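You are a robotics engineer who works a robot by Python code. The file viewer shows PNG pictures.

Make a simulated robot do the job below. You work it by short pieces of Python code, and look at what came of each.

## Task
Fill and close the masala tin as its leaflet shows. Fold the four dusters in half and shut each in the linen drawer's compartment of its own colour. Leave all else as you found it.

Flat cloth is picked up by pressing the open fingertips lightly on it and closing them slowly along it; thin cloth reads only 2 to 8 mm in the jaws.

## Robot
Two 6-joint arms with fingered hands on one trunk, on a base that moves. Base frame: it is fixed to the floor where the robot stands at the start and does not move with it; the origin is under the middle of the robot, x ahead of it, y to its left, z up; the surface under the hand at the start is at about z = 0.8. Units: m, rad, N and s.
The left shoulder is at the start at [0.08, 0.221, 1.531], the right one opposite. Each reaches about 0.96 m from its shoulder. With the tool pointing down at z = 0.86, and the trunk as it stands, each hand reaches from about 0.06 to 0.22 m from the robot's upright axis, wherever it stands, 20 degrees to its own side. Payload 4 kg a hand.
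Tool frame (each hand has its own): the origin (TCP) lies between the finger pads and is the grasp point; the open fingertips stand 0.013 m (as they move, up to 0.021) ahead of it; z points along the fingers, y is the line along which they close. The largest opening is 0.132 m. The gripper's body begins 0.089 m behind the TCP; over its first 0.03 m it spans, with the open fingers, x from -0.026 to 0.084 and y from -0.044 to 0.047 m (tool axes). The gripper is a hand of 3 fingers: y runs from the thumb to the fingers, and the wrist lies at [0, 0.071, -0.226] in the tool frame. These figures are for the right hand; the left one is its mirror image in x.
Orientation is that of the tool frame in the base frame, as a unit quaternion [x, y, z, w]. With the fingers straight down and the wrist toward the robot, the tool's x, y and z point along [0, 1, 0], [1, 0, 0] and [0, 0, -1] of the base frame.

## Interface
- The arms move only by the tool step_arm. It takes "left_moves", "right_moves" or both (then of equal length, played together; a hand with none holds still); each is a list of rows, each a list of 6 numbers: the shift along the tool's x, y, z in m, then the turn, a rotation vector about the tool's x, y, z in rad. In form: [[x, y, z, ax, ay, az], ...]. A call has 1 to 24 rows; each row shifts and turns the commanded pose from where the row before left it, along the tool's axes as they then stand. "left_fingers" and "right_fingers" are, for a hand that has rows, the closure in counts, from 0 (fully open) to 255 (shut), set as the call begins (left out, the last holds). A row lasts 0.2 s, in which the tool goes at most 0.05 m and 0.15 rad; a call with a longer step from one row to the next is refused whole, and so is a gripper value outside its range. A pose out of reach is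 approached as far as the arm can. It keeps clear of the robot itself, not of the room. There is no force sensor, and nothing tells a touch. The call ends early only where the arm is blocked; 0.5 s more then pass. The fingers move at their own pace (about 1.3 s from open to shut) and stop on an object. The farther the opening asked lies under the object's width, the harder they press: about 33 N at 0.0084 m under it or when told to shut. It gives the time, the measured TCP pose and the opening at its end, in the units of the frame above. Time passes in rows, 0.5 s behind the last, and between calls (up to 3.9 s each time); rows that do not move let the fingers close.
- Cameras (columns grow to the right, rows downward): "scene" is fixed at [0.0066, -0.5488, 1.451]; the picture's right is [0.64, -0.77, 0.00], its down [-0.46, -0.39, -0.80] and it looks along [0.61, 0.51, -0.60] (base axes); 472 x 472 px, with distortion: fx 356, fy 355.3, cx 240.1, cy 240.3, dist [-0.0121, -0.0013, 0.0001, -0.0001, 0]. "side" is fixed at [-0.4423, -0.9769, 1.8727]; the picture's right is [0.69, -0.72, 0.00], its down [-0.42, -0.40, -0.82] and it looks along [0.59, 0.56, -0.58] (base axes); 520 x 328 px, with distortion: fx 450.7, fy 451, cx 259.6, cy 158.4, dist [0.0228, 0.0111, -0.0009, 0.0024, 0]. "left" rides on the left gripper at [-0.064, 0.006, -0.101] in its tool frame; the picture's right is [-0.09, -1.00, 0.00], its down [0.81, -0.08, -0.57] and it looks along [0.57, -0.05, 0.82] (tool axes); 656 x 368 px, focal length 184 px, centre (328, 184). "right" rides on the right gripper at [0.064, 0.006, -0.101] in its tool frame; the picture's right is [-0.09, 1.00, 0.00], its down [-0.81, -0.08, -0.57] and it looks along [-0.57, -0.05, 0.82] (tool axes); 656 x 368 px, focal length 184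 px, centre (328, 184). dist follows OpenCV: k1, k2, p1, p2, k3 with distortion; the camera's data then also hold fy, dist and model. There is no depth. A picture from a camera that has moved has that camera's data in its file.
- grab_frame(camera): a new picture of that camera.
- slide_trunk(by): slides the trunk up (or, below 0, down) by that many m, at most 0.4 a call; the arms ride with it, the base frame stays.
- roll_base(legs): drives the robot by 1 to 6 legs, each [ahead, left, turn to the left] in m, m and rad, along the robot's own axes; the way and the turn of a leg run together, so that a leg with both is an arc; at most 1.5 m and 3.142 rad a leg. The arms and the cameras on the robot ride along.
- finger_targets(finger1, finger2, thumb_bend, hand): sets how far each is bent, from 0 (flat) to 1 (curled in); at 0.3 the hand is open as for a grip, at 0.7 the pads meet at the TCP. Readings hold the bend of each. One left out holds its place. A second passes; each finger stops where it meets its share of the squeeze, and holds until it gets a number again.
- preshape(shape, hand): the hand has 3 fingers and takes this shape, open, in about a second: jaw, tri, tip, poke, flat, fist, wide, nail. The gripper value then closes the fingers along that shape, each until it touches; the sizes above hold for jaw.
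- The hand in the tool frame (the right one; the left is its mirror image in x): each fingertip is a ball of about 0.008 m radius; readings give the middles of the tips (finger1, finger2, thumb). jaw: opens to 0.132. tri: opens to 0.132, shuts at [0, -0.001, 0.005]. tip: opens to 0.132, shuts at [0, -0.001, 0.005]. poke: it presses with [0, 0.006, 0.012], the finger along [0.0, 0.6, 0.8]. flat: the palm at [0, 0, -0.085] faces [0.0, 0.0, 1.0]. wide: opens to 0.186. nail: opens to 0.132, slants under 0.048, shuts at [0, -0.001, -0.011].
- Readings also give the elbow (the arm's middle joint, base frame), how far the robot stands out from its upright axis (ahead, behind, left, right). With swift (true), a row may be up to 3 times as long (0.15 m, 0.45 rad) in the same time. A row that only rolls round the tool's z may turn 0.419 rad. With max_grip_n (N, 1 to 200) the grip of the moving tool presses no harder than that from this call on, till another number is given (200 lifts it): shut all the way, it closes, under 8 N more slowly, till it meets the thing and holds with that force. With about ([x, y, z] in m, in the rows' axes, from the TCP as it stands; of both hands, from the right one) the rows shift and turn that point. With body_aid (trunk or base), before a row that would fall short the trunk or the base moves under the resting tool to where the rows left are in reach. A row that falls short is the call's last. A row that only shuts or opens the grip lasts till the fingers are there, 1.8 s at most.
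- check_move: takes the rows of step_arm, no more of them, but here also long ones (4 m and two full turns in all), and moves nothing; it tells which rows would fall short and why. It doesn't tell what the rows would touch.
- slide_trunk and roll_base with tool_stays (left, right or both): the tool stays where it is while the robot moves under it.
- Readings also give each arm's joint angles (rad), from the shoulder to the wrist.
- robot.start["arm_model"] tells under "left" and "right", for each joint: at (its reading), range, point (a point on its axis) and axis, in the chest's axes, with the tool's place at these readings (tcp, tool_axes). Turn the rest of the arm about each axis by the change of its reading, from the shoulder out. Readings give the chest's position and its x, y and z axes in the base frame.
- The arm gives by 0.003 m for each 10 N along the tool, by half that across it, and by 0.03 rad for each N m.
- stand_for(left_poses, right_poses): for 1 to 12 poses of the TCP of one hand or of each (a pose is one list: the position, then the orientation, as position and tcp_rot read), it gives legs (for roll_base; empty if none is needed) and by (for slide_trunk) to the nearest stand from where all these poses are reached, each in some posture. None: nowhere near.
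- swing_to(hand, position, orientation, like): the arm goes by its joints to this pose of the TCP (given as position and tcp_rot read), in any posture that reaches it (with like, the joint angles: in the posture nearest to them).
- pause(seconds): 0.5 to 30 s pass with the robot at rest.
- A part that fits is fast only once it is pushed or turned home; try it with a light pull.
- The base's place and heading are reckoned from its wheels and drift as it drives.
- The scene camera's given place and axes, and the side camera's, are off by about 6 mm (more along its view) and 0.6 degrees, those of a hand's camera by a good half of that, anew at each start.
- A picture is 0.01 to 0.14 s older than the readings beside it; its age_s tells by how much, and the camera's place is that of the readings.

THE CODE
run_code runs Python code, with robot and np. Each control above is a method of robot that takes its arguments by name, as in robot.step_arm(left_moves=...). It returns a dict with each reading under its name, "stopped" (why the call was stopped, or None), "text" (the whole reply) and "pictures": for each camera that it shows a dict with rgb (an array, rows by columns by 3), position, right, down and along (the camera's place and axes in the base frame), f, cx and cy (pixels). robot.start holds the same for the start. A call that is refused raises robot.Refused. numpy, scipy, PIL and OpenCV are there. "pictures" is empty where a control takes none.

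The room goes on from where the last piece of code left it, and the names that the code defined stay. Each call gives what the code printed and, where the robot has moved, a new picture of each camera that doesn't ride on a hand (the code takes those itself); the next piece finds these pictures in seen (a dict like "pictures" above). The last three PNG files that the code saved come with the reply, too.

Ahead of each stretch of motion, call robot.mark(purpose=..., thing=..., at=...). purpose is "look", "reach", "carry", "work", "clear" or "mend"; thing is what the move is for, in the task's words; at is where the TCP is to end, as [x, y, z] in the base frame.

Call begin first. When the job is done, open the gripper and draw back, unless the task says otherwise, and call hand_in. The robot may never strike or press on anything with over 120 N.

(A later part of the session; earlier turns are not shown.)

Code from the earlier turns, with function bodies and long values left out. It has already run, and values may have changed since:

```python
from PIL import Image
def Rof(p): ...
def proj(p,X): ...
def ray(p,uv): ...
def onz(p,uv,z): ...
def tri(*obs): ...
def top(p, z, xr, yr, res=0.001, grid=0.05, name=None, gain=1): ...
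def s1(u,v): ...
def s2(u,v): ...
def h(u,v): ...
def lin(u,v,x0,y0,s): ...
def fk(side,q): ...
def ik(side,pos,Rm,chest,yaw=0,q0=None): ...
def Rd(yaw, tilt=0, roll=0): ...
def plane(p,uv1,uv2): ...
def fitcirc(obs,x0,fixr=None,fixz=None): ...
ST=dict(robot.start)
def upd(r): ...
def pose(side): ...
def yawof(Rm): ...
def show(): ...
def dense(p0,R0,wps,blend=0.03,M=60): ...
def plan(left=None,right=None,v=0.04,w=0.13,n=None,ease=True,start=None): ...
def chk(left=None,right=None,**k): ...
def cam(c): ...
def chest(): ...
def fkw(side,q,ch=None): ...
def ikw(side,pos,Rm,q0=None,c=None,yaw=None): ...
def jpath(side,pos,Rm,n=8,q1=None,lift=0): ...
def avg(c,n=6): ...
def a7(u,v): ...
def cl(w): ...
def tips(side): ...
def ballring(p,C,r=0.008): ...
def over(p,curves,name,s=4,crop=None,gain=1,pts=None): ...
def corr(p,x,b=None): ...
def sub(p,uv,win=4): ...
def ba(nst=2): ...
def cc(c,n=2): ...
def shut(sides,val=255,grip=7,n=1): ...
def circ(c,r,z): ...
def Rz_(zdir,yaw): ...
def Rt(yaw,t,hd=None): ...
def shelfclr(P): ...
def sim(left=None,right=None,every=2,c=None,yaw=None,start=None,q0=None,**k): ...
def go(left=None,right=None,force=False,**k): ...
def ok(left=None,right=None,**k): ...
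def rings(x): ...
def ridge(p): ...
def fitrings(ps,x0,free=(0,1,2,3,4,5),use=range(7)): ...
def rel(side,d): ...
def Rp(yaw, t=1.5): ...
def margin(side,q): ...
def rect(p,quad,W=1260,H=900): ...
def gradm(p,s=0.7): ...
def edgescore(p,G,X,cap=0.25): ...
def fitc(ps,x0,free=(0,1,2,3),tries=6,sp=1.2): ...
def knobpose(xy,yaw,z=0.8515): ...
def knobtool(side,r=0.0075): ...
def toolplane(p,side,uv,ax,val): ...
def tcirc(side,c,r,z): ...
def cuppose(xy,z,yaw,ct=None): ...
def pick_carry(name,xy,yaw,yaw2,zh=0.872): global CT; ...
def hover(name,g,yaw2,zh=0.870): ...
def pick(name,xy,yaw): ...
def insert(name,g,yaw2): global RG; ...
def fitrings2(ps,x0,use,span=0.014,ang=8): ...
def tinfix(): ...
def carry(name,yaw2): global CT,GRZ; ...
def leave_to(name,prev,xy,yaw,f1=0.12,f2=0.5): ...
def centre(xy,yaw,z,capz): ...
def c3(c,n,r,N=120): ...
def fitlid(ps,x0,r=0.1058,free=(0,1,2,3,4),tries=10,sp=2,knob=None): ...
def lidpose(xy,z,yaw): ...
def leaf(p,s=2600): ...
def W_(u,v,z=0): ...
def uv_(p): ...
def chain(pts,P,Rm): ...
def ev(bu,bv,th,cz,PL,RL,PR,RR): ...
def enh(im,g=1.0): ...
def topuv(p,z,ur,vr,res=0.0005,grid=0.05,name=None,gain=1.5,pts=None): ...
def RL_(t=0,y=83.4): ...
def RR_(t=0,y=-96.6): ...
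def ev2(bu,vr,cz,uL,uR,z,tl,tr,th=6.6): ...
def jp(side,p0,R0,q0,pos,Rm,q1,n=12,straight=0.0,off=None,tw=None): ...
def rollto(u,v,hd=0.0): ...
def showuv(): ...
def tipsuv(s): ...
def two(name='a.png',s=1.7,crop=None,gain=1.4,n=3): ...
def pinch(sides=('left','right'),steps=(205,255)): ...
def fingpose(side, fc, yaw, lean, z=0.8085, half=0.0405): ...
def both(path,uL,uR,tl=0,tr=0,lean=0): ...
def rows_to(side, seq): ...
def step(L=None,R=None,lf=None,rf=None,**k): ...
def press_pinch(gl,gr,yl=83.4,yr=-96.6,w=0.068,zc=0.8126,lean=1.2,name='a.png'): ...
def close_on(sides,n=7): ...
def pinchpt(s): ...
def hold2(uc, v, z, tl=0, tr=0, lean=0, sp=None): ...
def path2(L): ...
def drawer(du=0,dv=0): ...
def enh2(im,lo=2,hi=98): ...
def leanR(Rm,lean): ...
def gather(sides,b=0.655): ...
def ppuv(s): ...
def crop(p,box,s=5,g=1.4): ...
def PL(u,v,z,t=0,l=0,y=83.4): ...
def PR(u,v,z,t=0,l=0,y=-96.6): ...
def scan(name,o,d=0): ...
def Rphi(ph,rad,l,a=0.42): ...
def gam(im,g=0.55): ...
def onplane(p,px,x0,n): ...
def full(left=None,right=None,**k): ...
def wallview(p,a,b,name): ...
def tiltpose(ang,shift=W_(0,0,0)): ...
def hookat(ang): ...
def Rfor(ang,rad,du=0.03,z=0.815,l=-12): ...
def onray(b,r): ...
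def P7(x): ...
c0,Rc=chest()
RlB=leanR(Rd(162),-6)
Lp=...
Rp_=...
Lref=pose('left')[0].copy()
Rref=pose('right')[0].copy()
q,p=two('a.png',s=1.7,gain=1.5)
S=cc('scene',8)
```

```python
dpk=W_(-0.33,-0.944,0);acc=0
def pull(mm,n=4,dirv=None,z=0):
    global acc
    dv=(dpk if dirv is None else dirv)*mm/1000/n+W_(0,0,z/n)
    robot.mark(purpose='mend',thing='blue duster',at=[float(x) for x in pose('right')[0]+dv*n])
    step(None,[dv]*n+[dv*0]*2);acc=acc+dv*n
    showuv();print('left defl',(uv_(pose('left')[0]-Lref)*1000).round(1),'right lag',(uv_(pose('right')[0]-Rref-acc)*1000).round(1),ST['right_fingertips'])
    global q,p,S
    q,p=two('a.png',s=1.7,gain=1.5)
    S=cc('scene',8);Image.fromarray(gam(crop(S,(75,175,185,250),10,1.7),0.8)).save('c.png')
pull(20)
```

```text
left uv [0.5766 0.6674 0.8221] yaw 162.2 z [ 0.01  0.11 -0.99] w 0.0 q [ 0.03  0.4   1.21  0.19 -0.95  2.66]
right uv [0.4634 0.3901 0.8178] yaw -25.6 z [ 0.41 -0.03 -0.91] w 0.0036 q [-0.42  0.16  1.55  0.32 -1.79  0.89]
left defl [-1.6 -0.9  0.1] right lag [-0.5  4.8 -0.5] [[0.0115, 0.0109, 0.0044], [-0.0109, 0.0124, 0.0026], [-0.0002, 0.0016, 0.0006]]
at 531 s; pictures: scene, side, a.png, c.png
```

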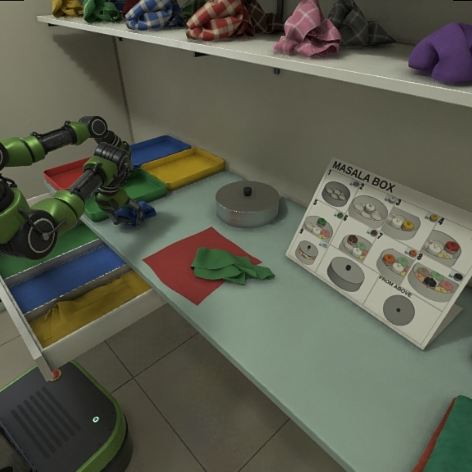

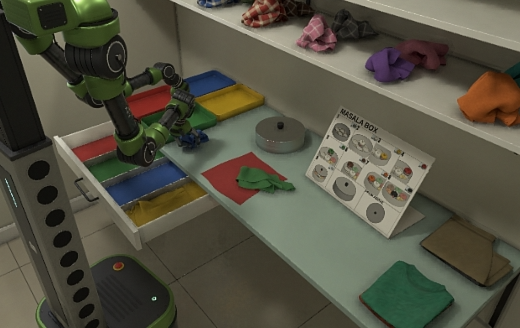

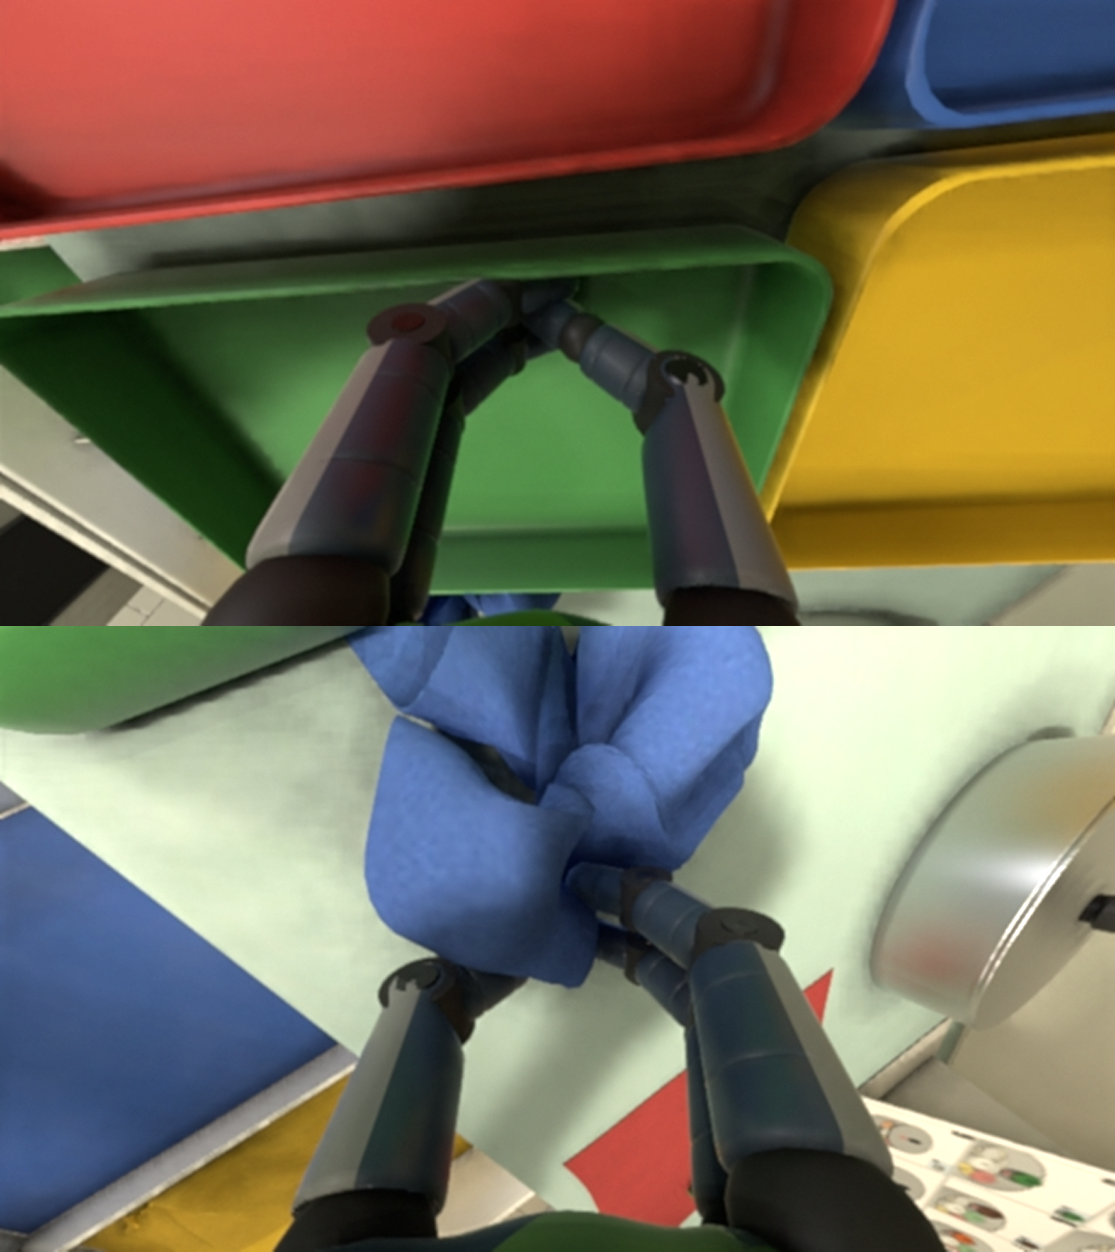

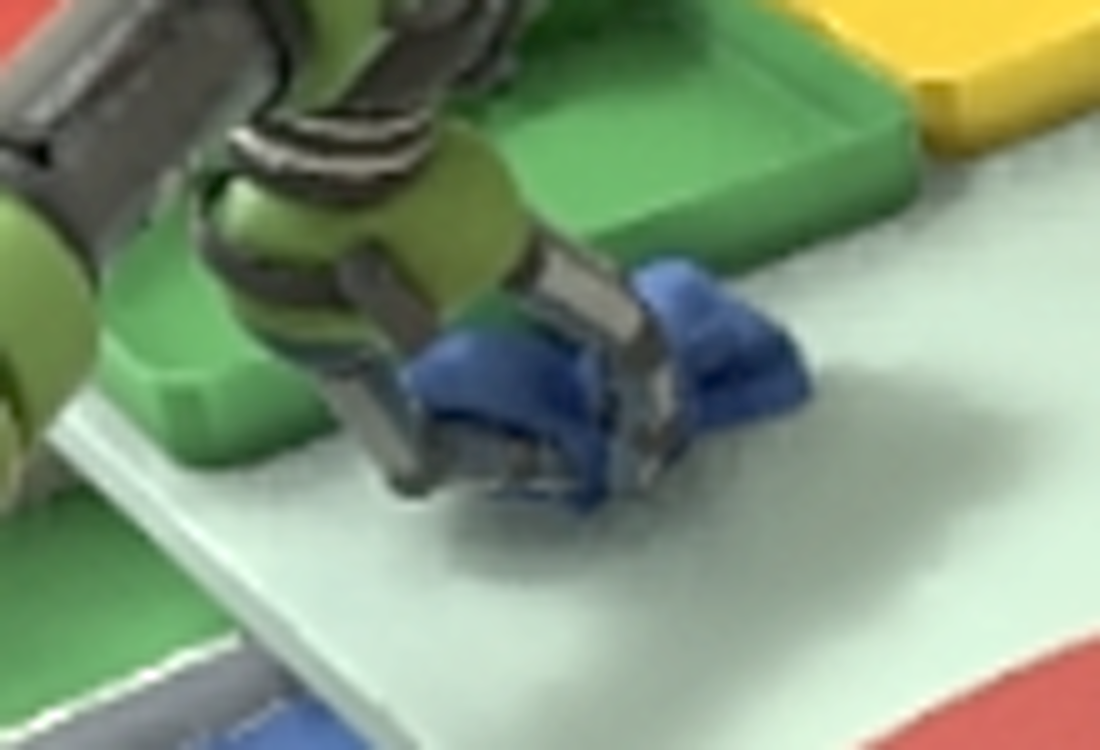

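```python
pull(16)
```

```text
left uv [0.5755 0.6657 0.8226] yaw 162.6 z [ 0.01  0.1  -0.99] w 0.0 q [ 0.02  0.4   1.21  0.18 -0.95  2.68]
right uv [0.4595 0.375  0.8167] yaw -25.7 z [ 0.41 -0.03 -0.91] w 0.0033 q [-0.39  0.12  1.59  0.32 -1.81  0.86]
left defl [-2.7 -2.6  0.6] right lag [ 0.9  4.8 -1.6] [[0.0115, 0.0109, 0.0044], [-0.0115, 0.0121, 0.0042], [-0.0002, 0.0016, 0.0006]]
at 532 s; pictures: scene, side, a.png, c.png
```

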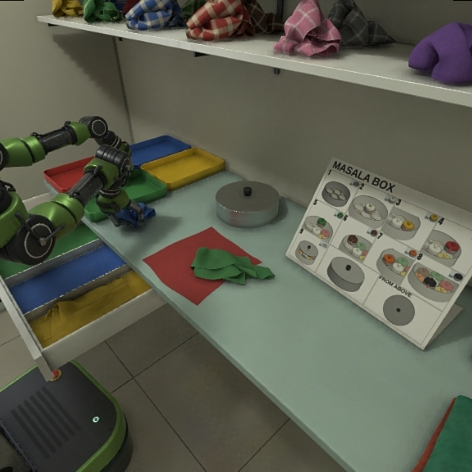

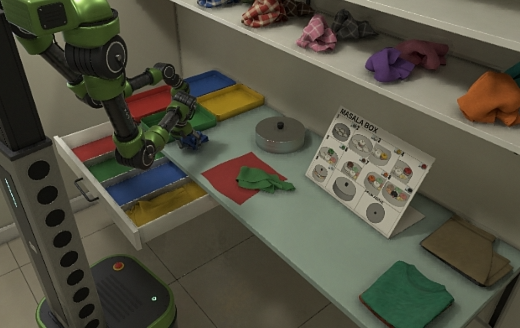

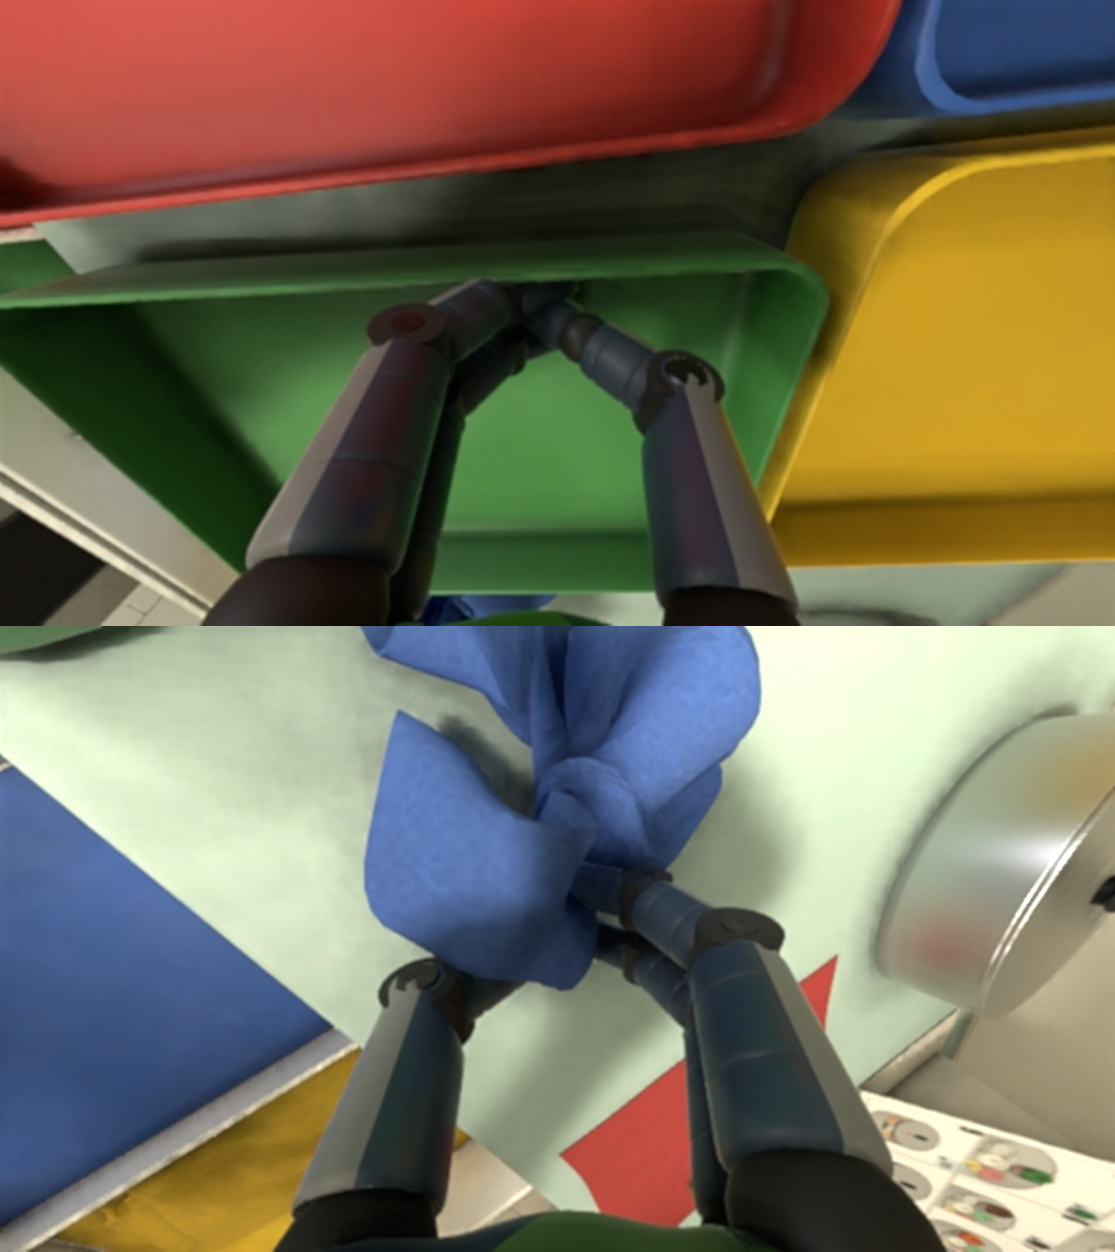

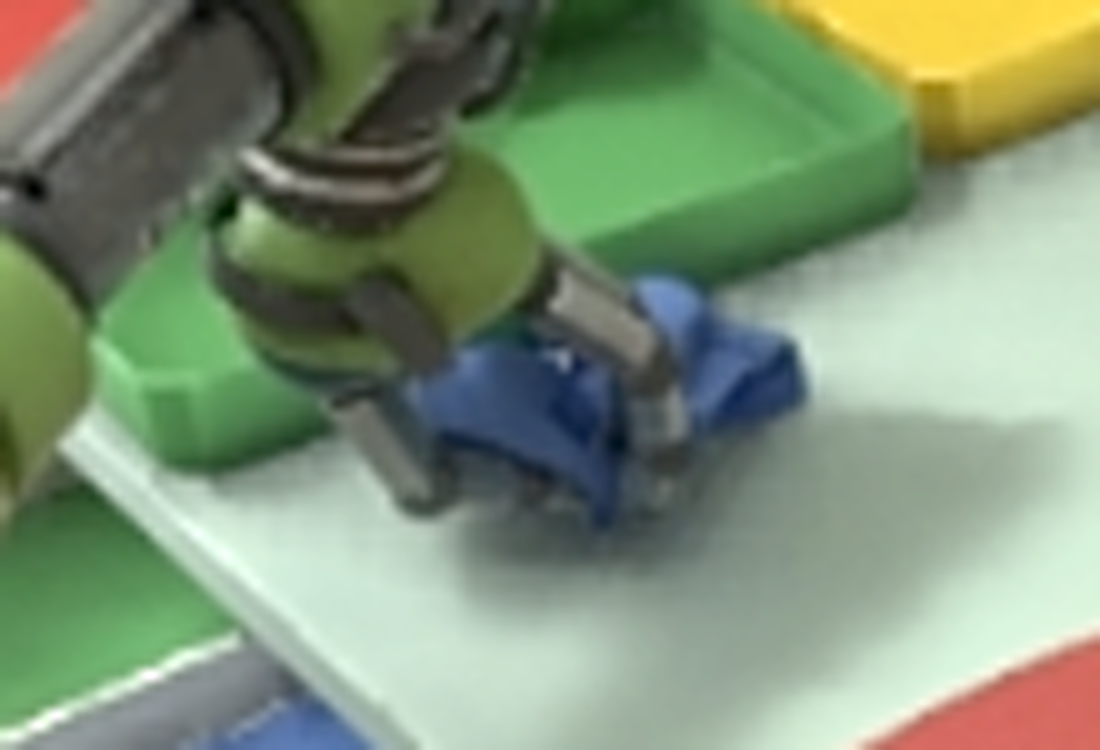

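```python
pull(16,dirv=W_(-0.25,-0.968,0))
```

```text
left uv [0.575  0.6613 0.822 ] yaw 162.6 z [ 0.01  0.11 -0.99] w 0.0 q [ 0.02  0.39  1.22  0.18 -0.95  2.69]
right uv [0.4566 0.3633 0.8189] yaw -25.4 z [ 0.42 -0.01 -0.91] w 0.0028 q [-0.37  0.1   1.63  0.32 -1.82  0.83]
left defl [-3.2 -7.   0. ] right lag [1.9 8.6 0.6] [[0.0115, 0.0109, 0.0044], [-0.0115, 0.0121, 0.0042], [-0.0002, 0.0016, 0.0006]]
at 534 s; pictures: scene, side, a.png, c.png
```

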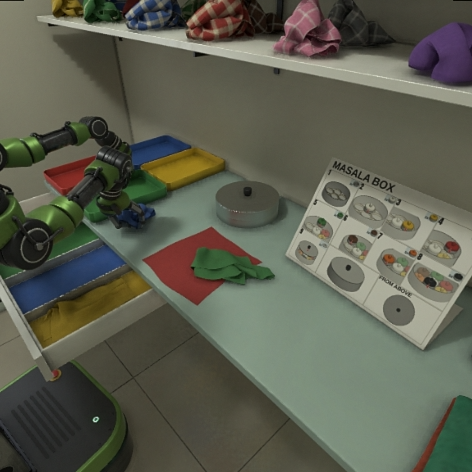

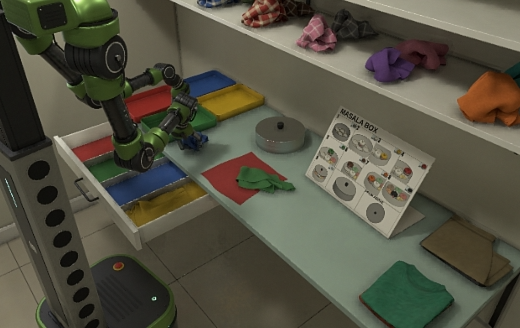

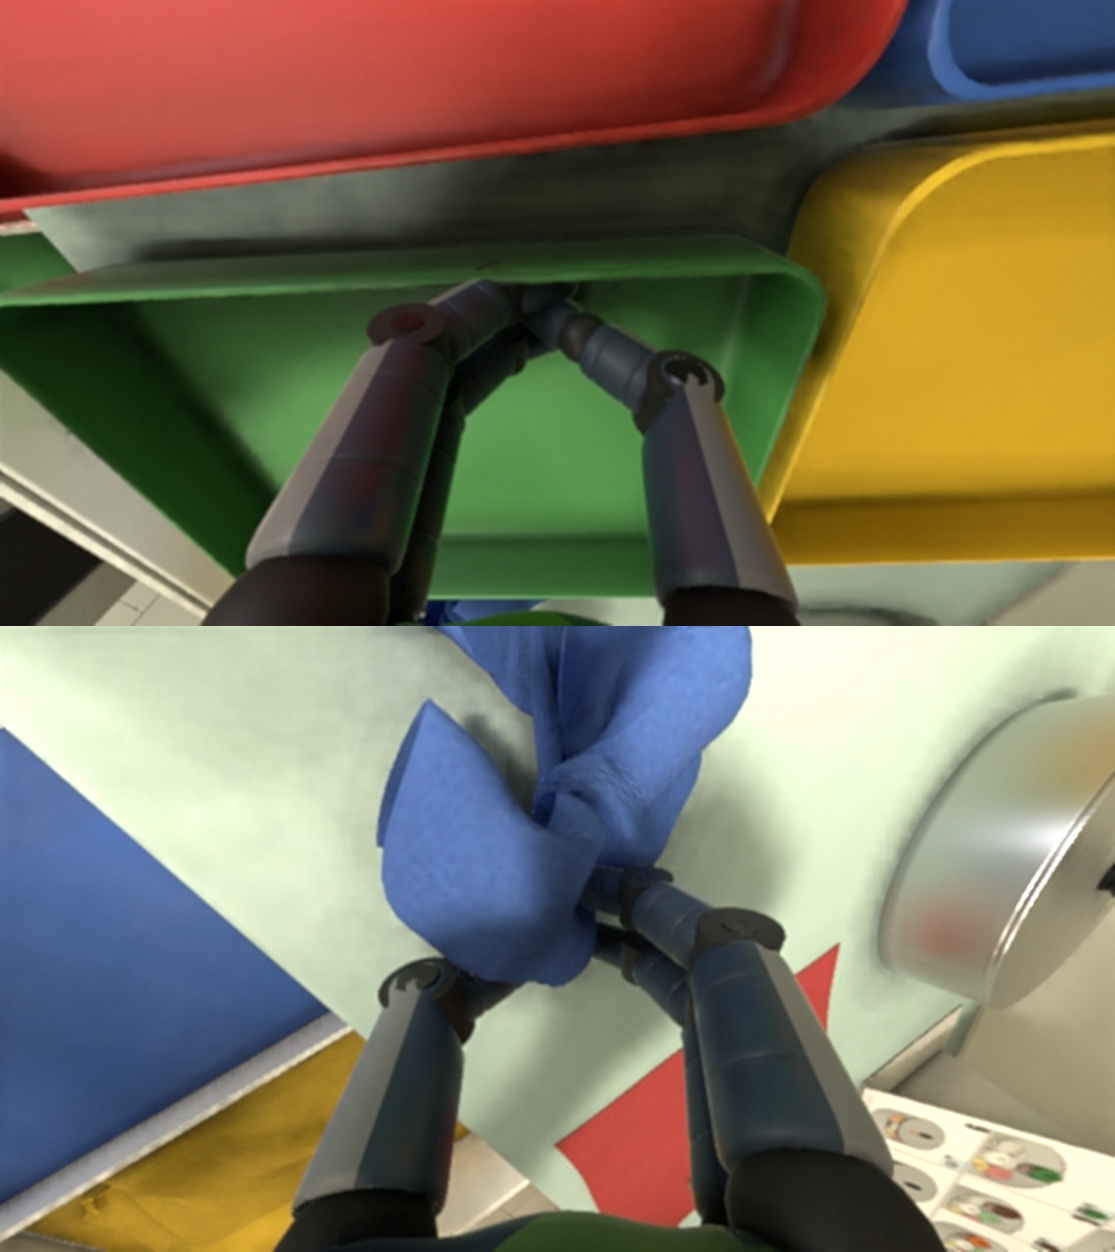

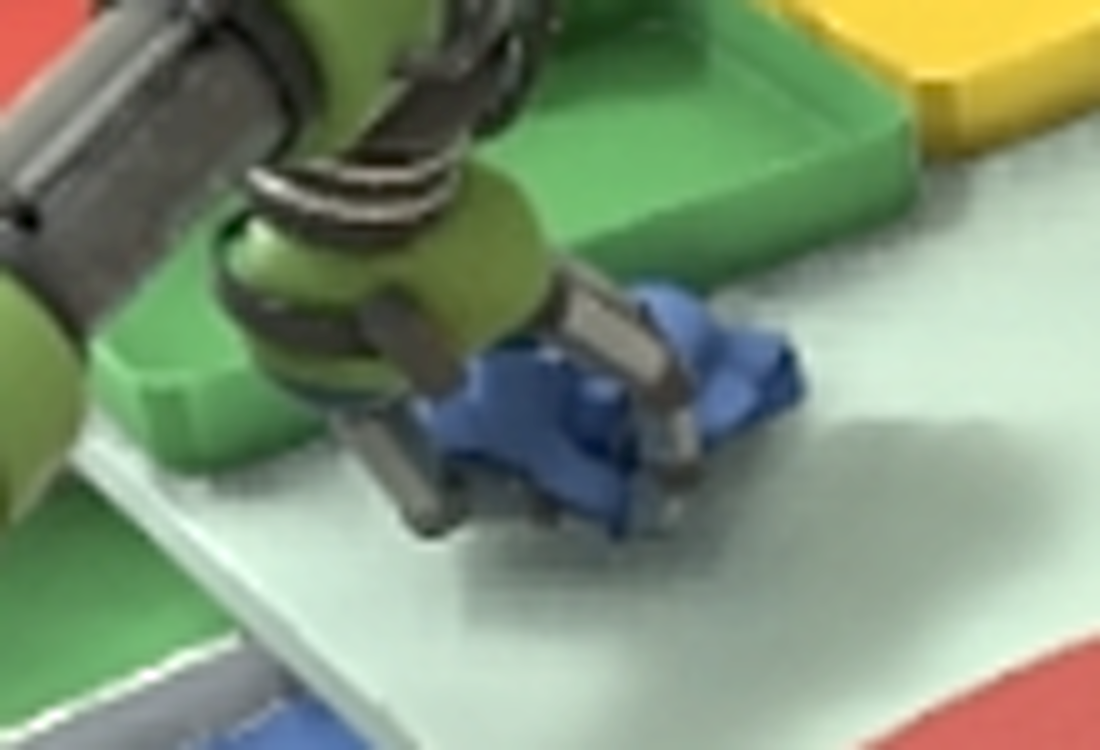

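```python
pull(8,n=3,dirv=W_(-0.3,-0.954,0))
```

```text
left uv [0.575  0.6601 0.8217] yaw 162.8 z [ 0.01  0.11 -0.99] w 0.0 q [ 0.01  0.39  1.22  0.18 -0.95  2.7 ]
right uv [0.454  0.3574 0.8214] yaw -25.3 z [ 0.42 -0.01 -0.91] w 0.003 q [-0.36  0.08  1.65  0.33 -1.83  0.82]
left defl [-3.2 -8.2 -0.3] right lag [ 1.8 10.3  3.1] [[0.0115, 0.0109, 0.0044], [-0.0115, 0.0133, 0.0057], [-0.0002, 0.0016, 0.0006]]
at 535 s; pictures: scene, side, a.png, c.png
```

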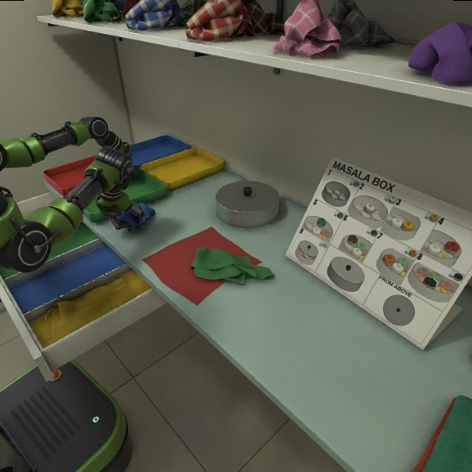

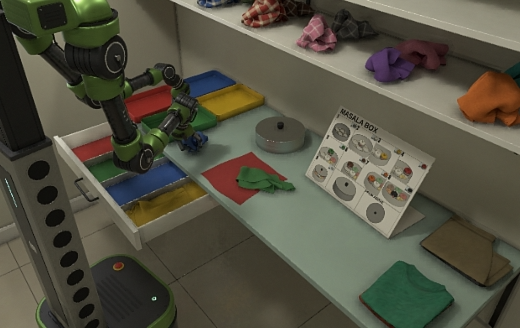

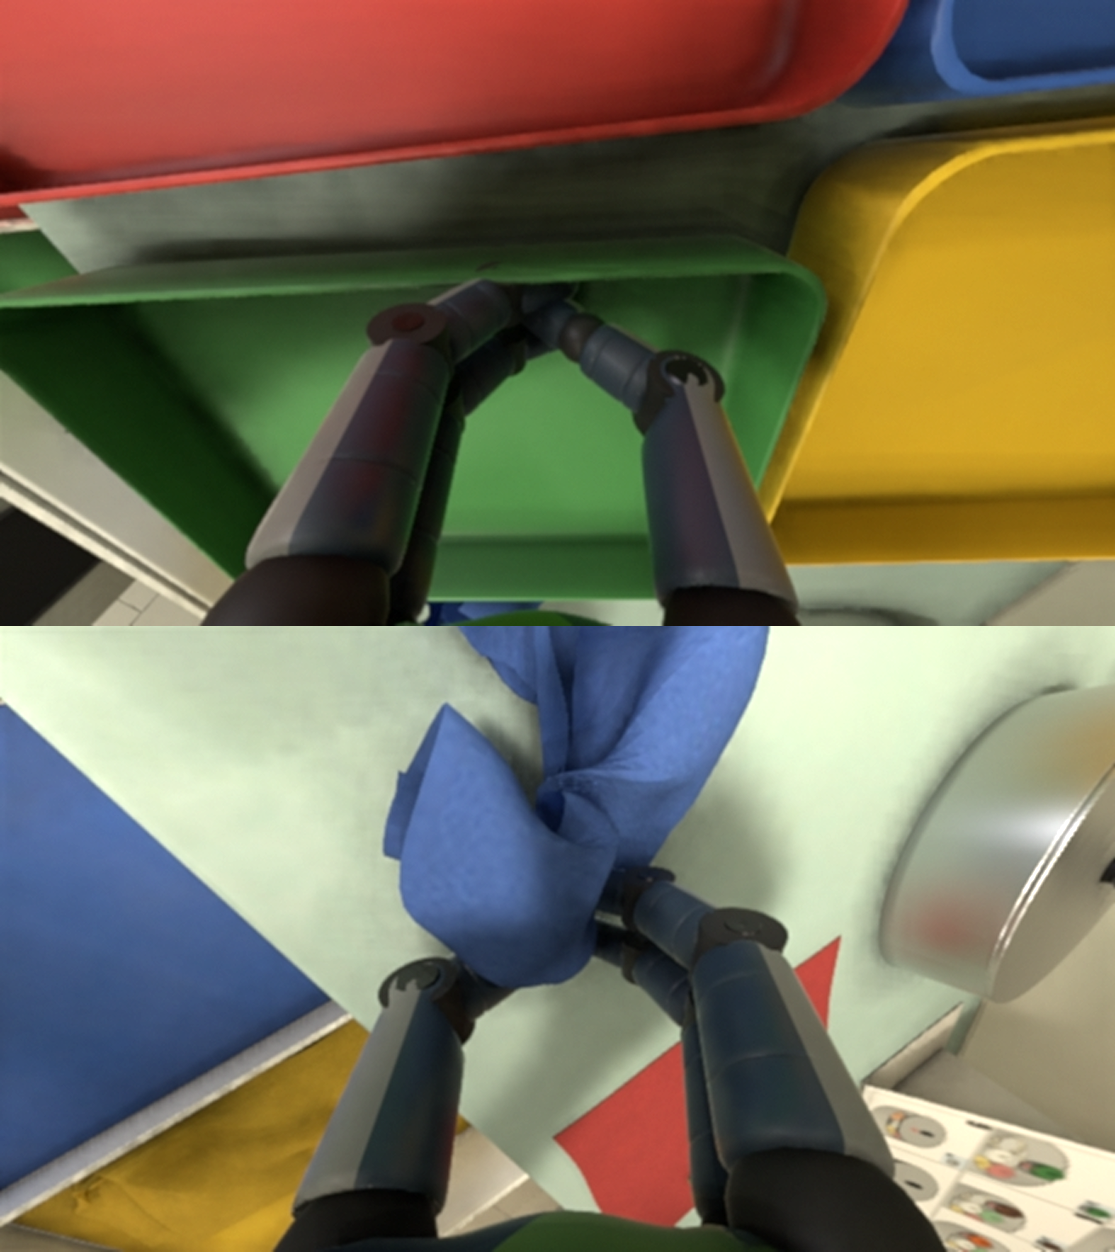

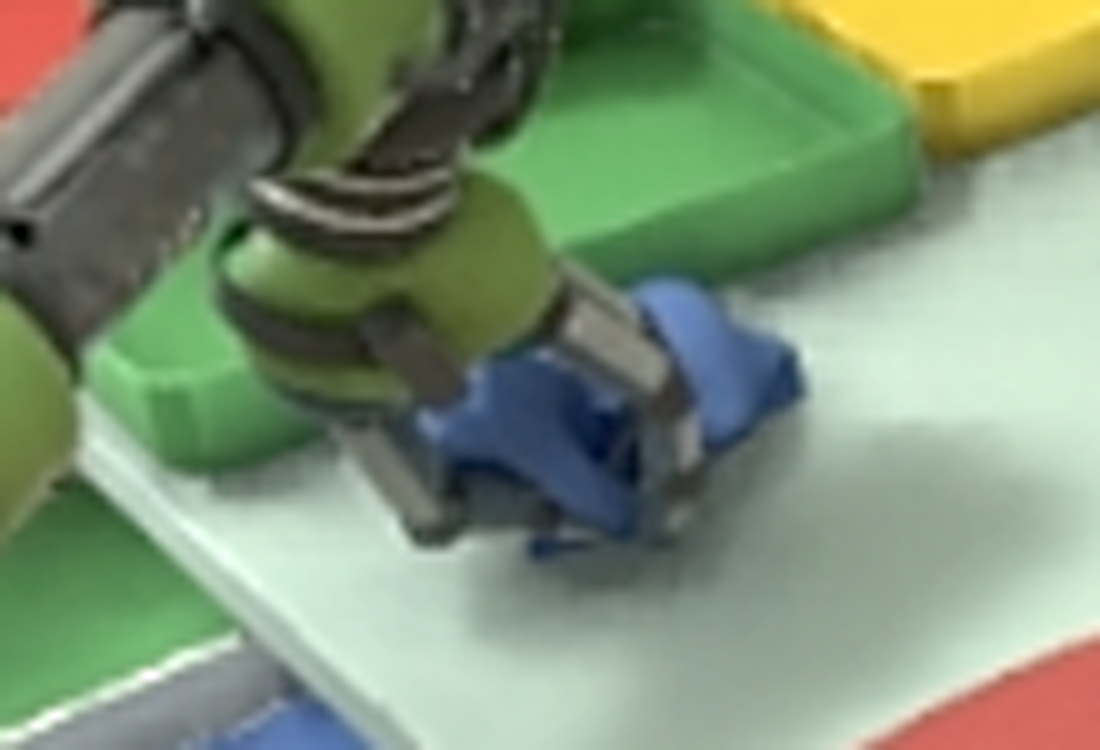

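```python
pull(8,n=3,dirv=W_(-0.3,-0.954,0),z=0.003)
```

```text
left uv [0.5779 0.6686 0.8218] yaw 162.1 z [ 0.01  0.11 -0.99] w 0.0 q [ 0.03  0.4   1.2   0.2  -0.95  2.66]
right uv [0.4458 0.3371 0.8198] yaw -25.6 z [ 0.4  -0.04 -0.91] w 0.0032 q [-0.34  0.06  1.68  0.31 -1.86  0.83]
left defl [-0.3  0.3 -0.2] right lag [-4.1 -2.4 -1.5] [[0.0115, 0.0109, 0.0044], [-0.0115, 0.0133, 0.0057], [-0.0006, 0.0037, -0.0014]]
at 543 s; pictures: scene, side, a.png, c.png
```

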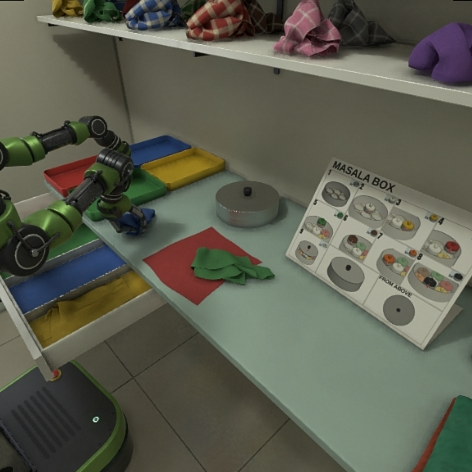

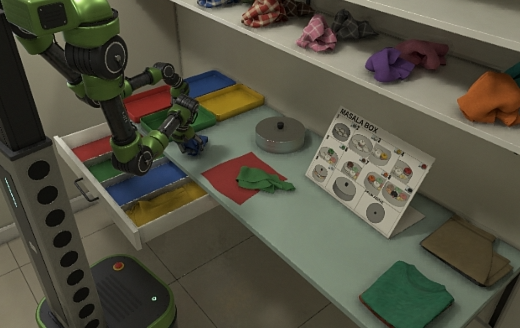

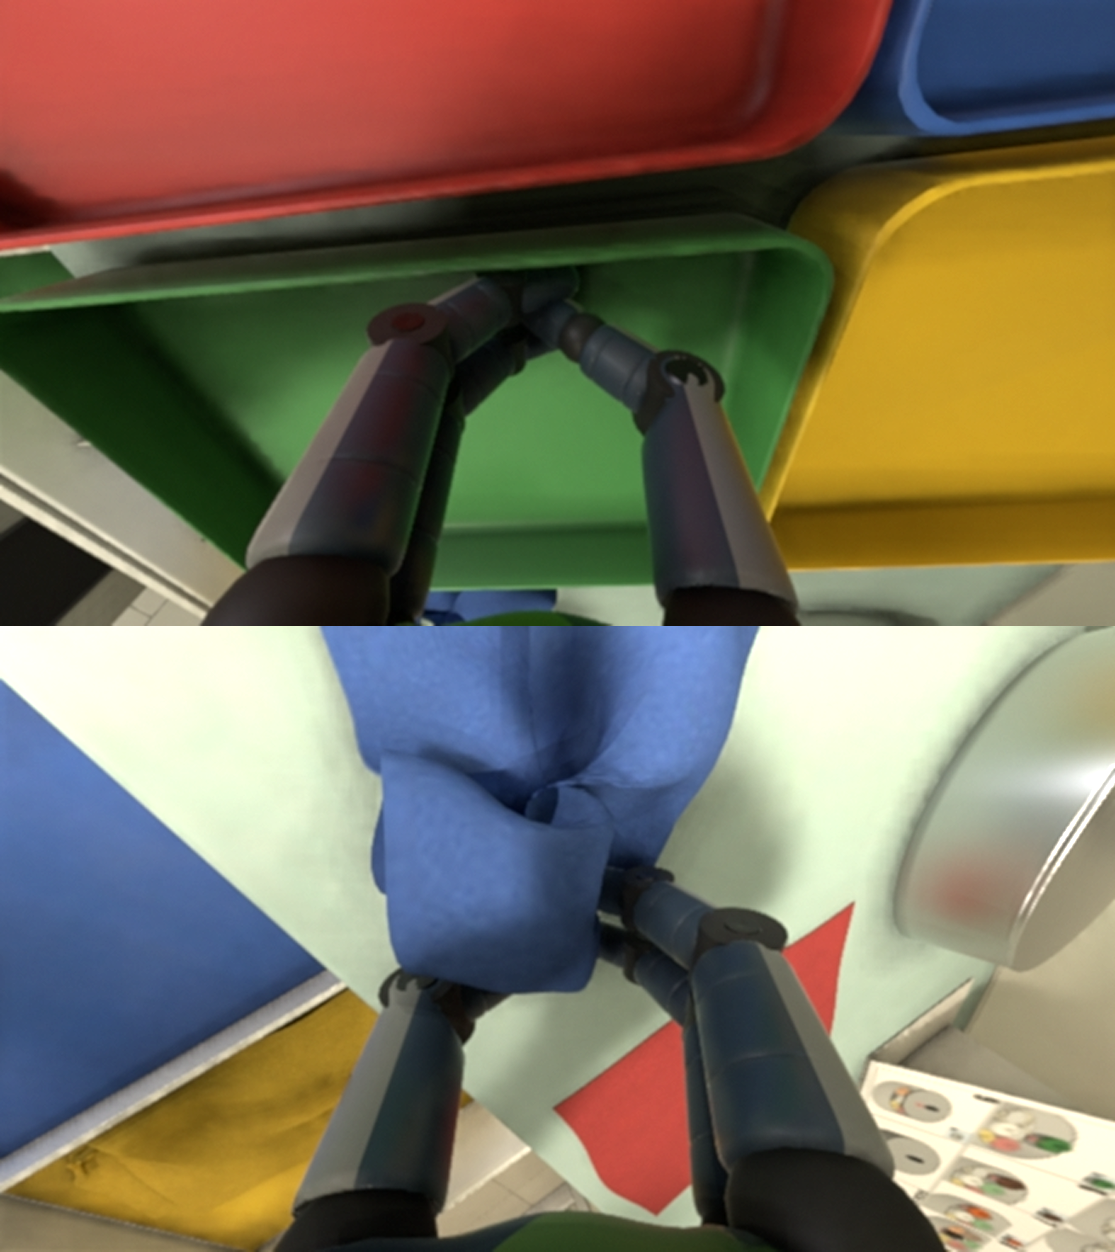

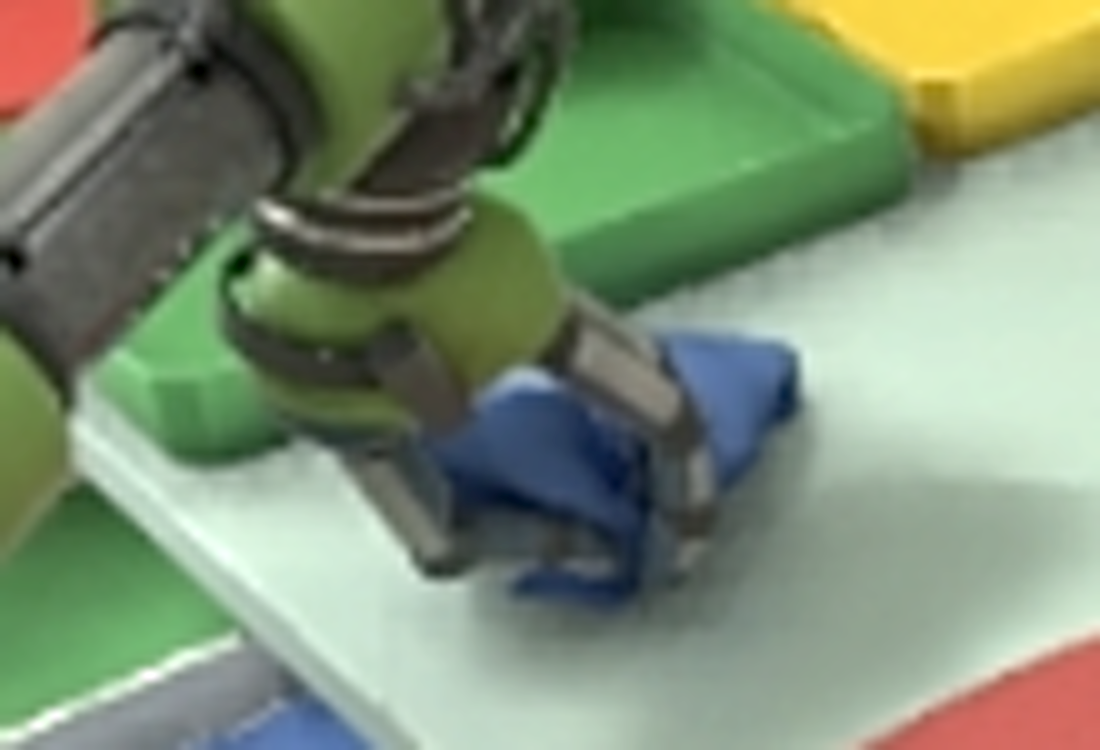

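```python
Lp=[(W_(0.577,0.662,0.85),RlB),(W_(0.565,0.65,0.88),Rd(150)),(W_(0.51,0.59,0.91),Rd(115)),(W_(0.46,0.53,0.93),RL_(0))]
Rp_=[(W_(0.447,0.333,0.86),Rt(-35,24,-6.6)),(W_(0.46,0.325,0.92),Rt(-60,22,-6.6)),(W_(0.48,0.32,1.0),Rt(-90,20,-6.6)),(W_(0.50,0.32,1.075),Rt(-100,22,-6.6))]
print(full(Lp,Rp_,v=0.025)[:300])
sim(None,Rp_,every=6,v=0.025)
```

```text
every row is in reach
left fingertips at the last pose, as now bent (base frame): [[0.529, 0.472, 0.928], [0.505, 0.473, 0.928], [0.518, 0.478, 0.931]]
right fingertips at the last pose, as now bent (base frame): [[0.545, 0.249, 1.075], [0.523, 0.252, 1.066], [0.534, 0.259, 1.075]]
r 0 [0.482 0.284 0.82 ] q [-0.33  0.06  1.67  0.31 -1.86  0.82] e 0.000 wr [0.45 0.26 1.05] el [0.13 0.14 1.03] shelf 0.327
r 6 [0.495 0.27  0.925] q [-0.23  0.05  1.97  0.55 -1.81  1.43] e 0.000 wr [0.44 0.22 1.15] el [0.13 0.13 1.03] shelf 0.265
r 12 [0.526 0.261 1.047] q [-0.19  0.17  2.17  0.55 -1.74  2.04] e 0.000 wr [0.44 0.2  1.26] el [0.17 0.14 1.04] shelf 0.222
r 14 [0.533 0.26  1.075] q [-0.19  0.22  2.2   0.53 -1.76  2.11] e 0.000 wr [0.44 0.2  1.28] el [0.19 0.14 1.05] shelf 0.209
at 548 s; pictures: scene, side
```

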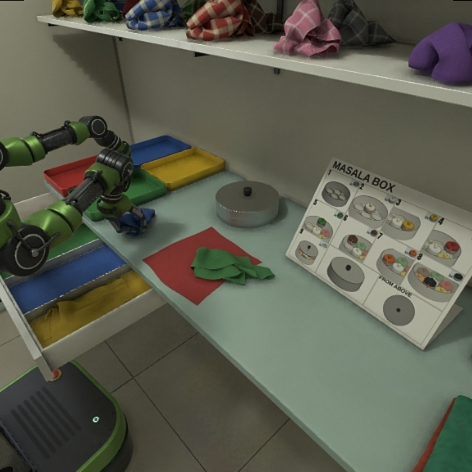

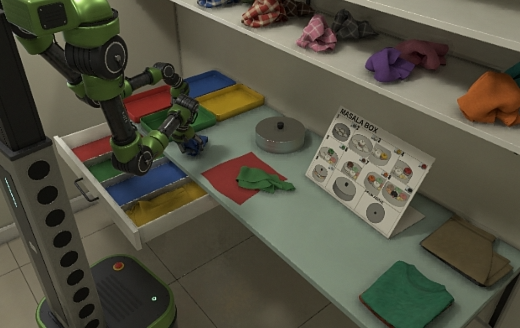

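```python
robot.mark(purpose='mend',thing='blue duster',at=[float(x) for x in Rp_[-1][0]])
go(Lp,Rp_,lf=cl(0.05),v=0.025)
showuv()
q,p=two('a.png',s=1.7,gain=1.5)
S=cc('scene',8);D=cc('side',8)
Image.fromarray(gam(crop(S,(50,100,230,260),6,1.6),0.8)).save('b.png')
Image.fromarray(gam(crop(D,(120,50,270,180),7,1.6),0.8)).save('c.png')
```

```text
left 16 rows; at [0.5171 0.4746 0.9298] err mm [-0.8  1.  -0.2] deg 0.1 w 0.0488
right 16 rows; at [0.5365 0.2615 1.0737] err mm [ 3.   1.1 -1.3] deg 0.3 w 0.0037
left uv [0.4591 0.5309 0.9298] yaw 83.3 z [ 0.  0. -1.] w 0.0488 q [-0.07  0.28  1.7   0.76 -1.94  1.78]
right uv [0.5029 0.3214 1.0737] yaw -99.9 z [ 0.37 -0.04 -0.93] w 0.0037 q [-0.19  0.22  2.2   0.52 -1.76  2.12]
at 564 s; pictures: scene, side, a.png, b.png, c.png
```

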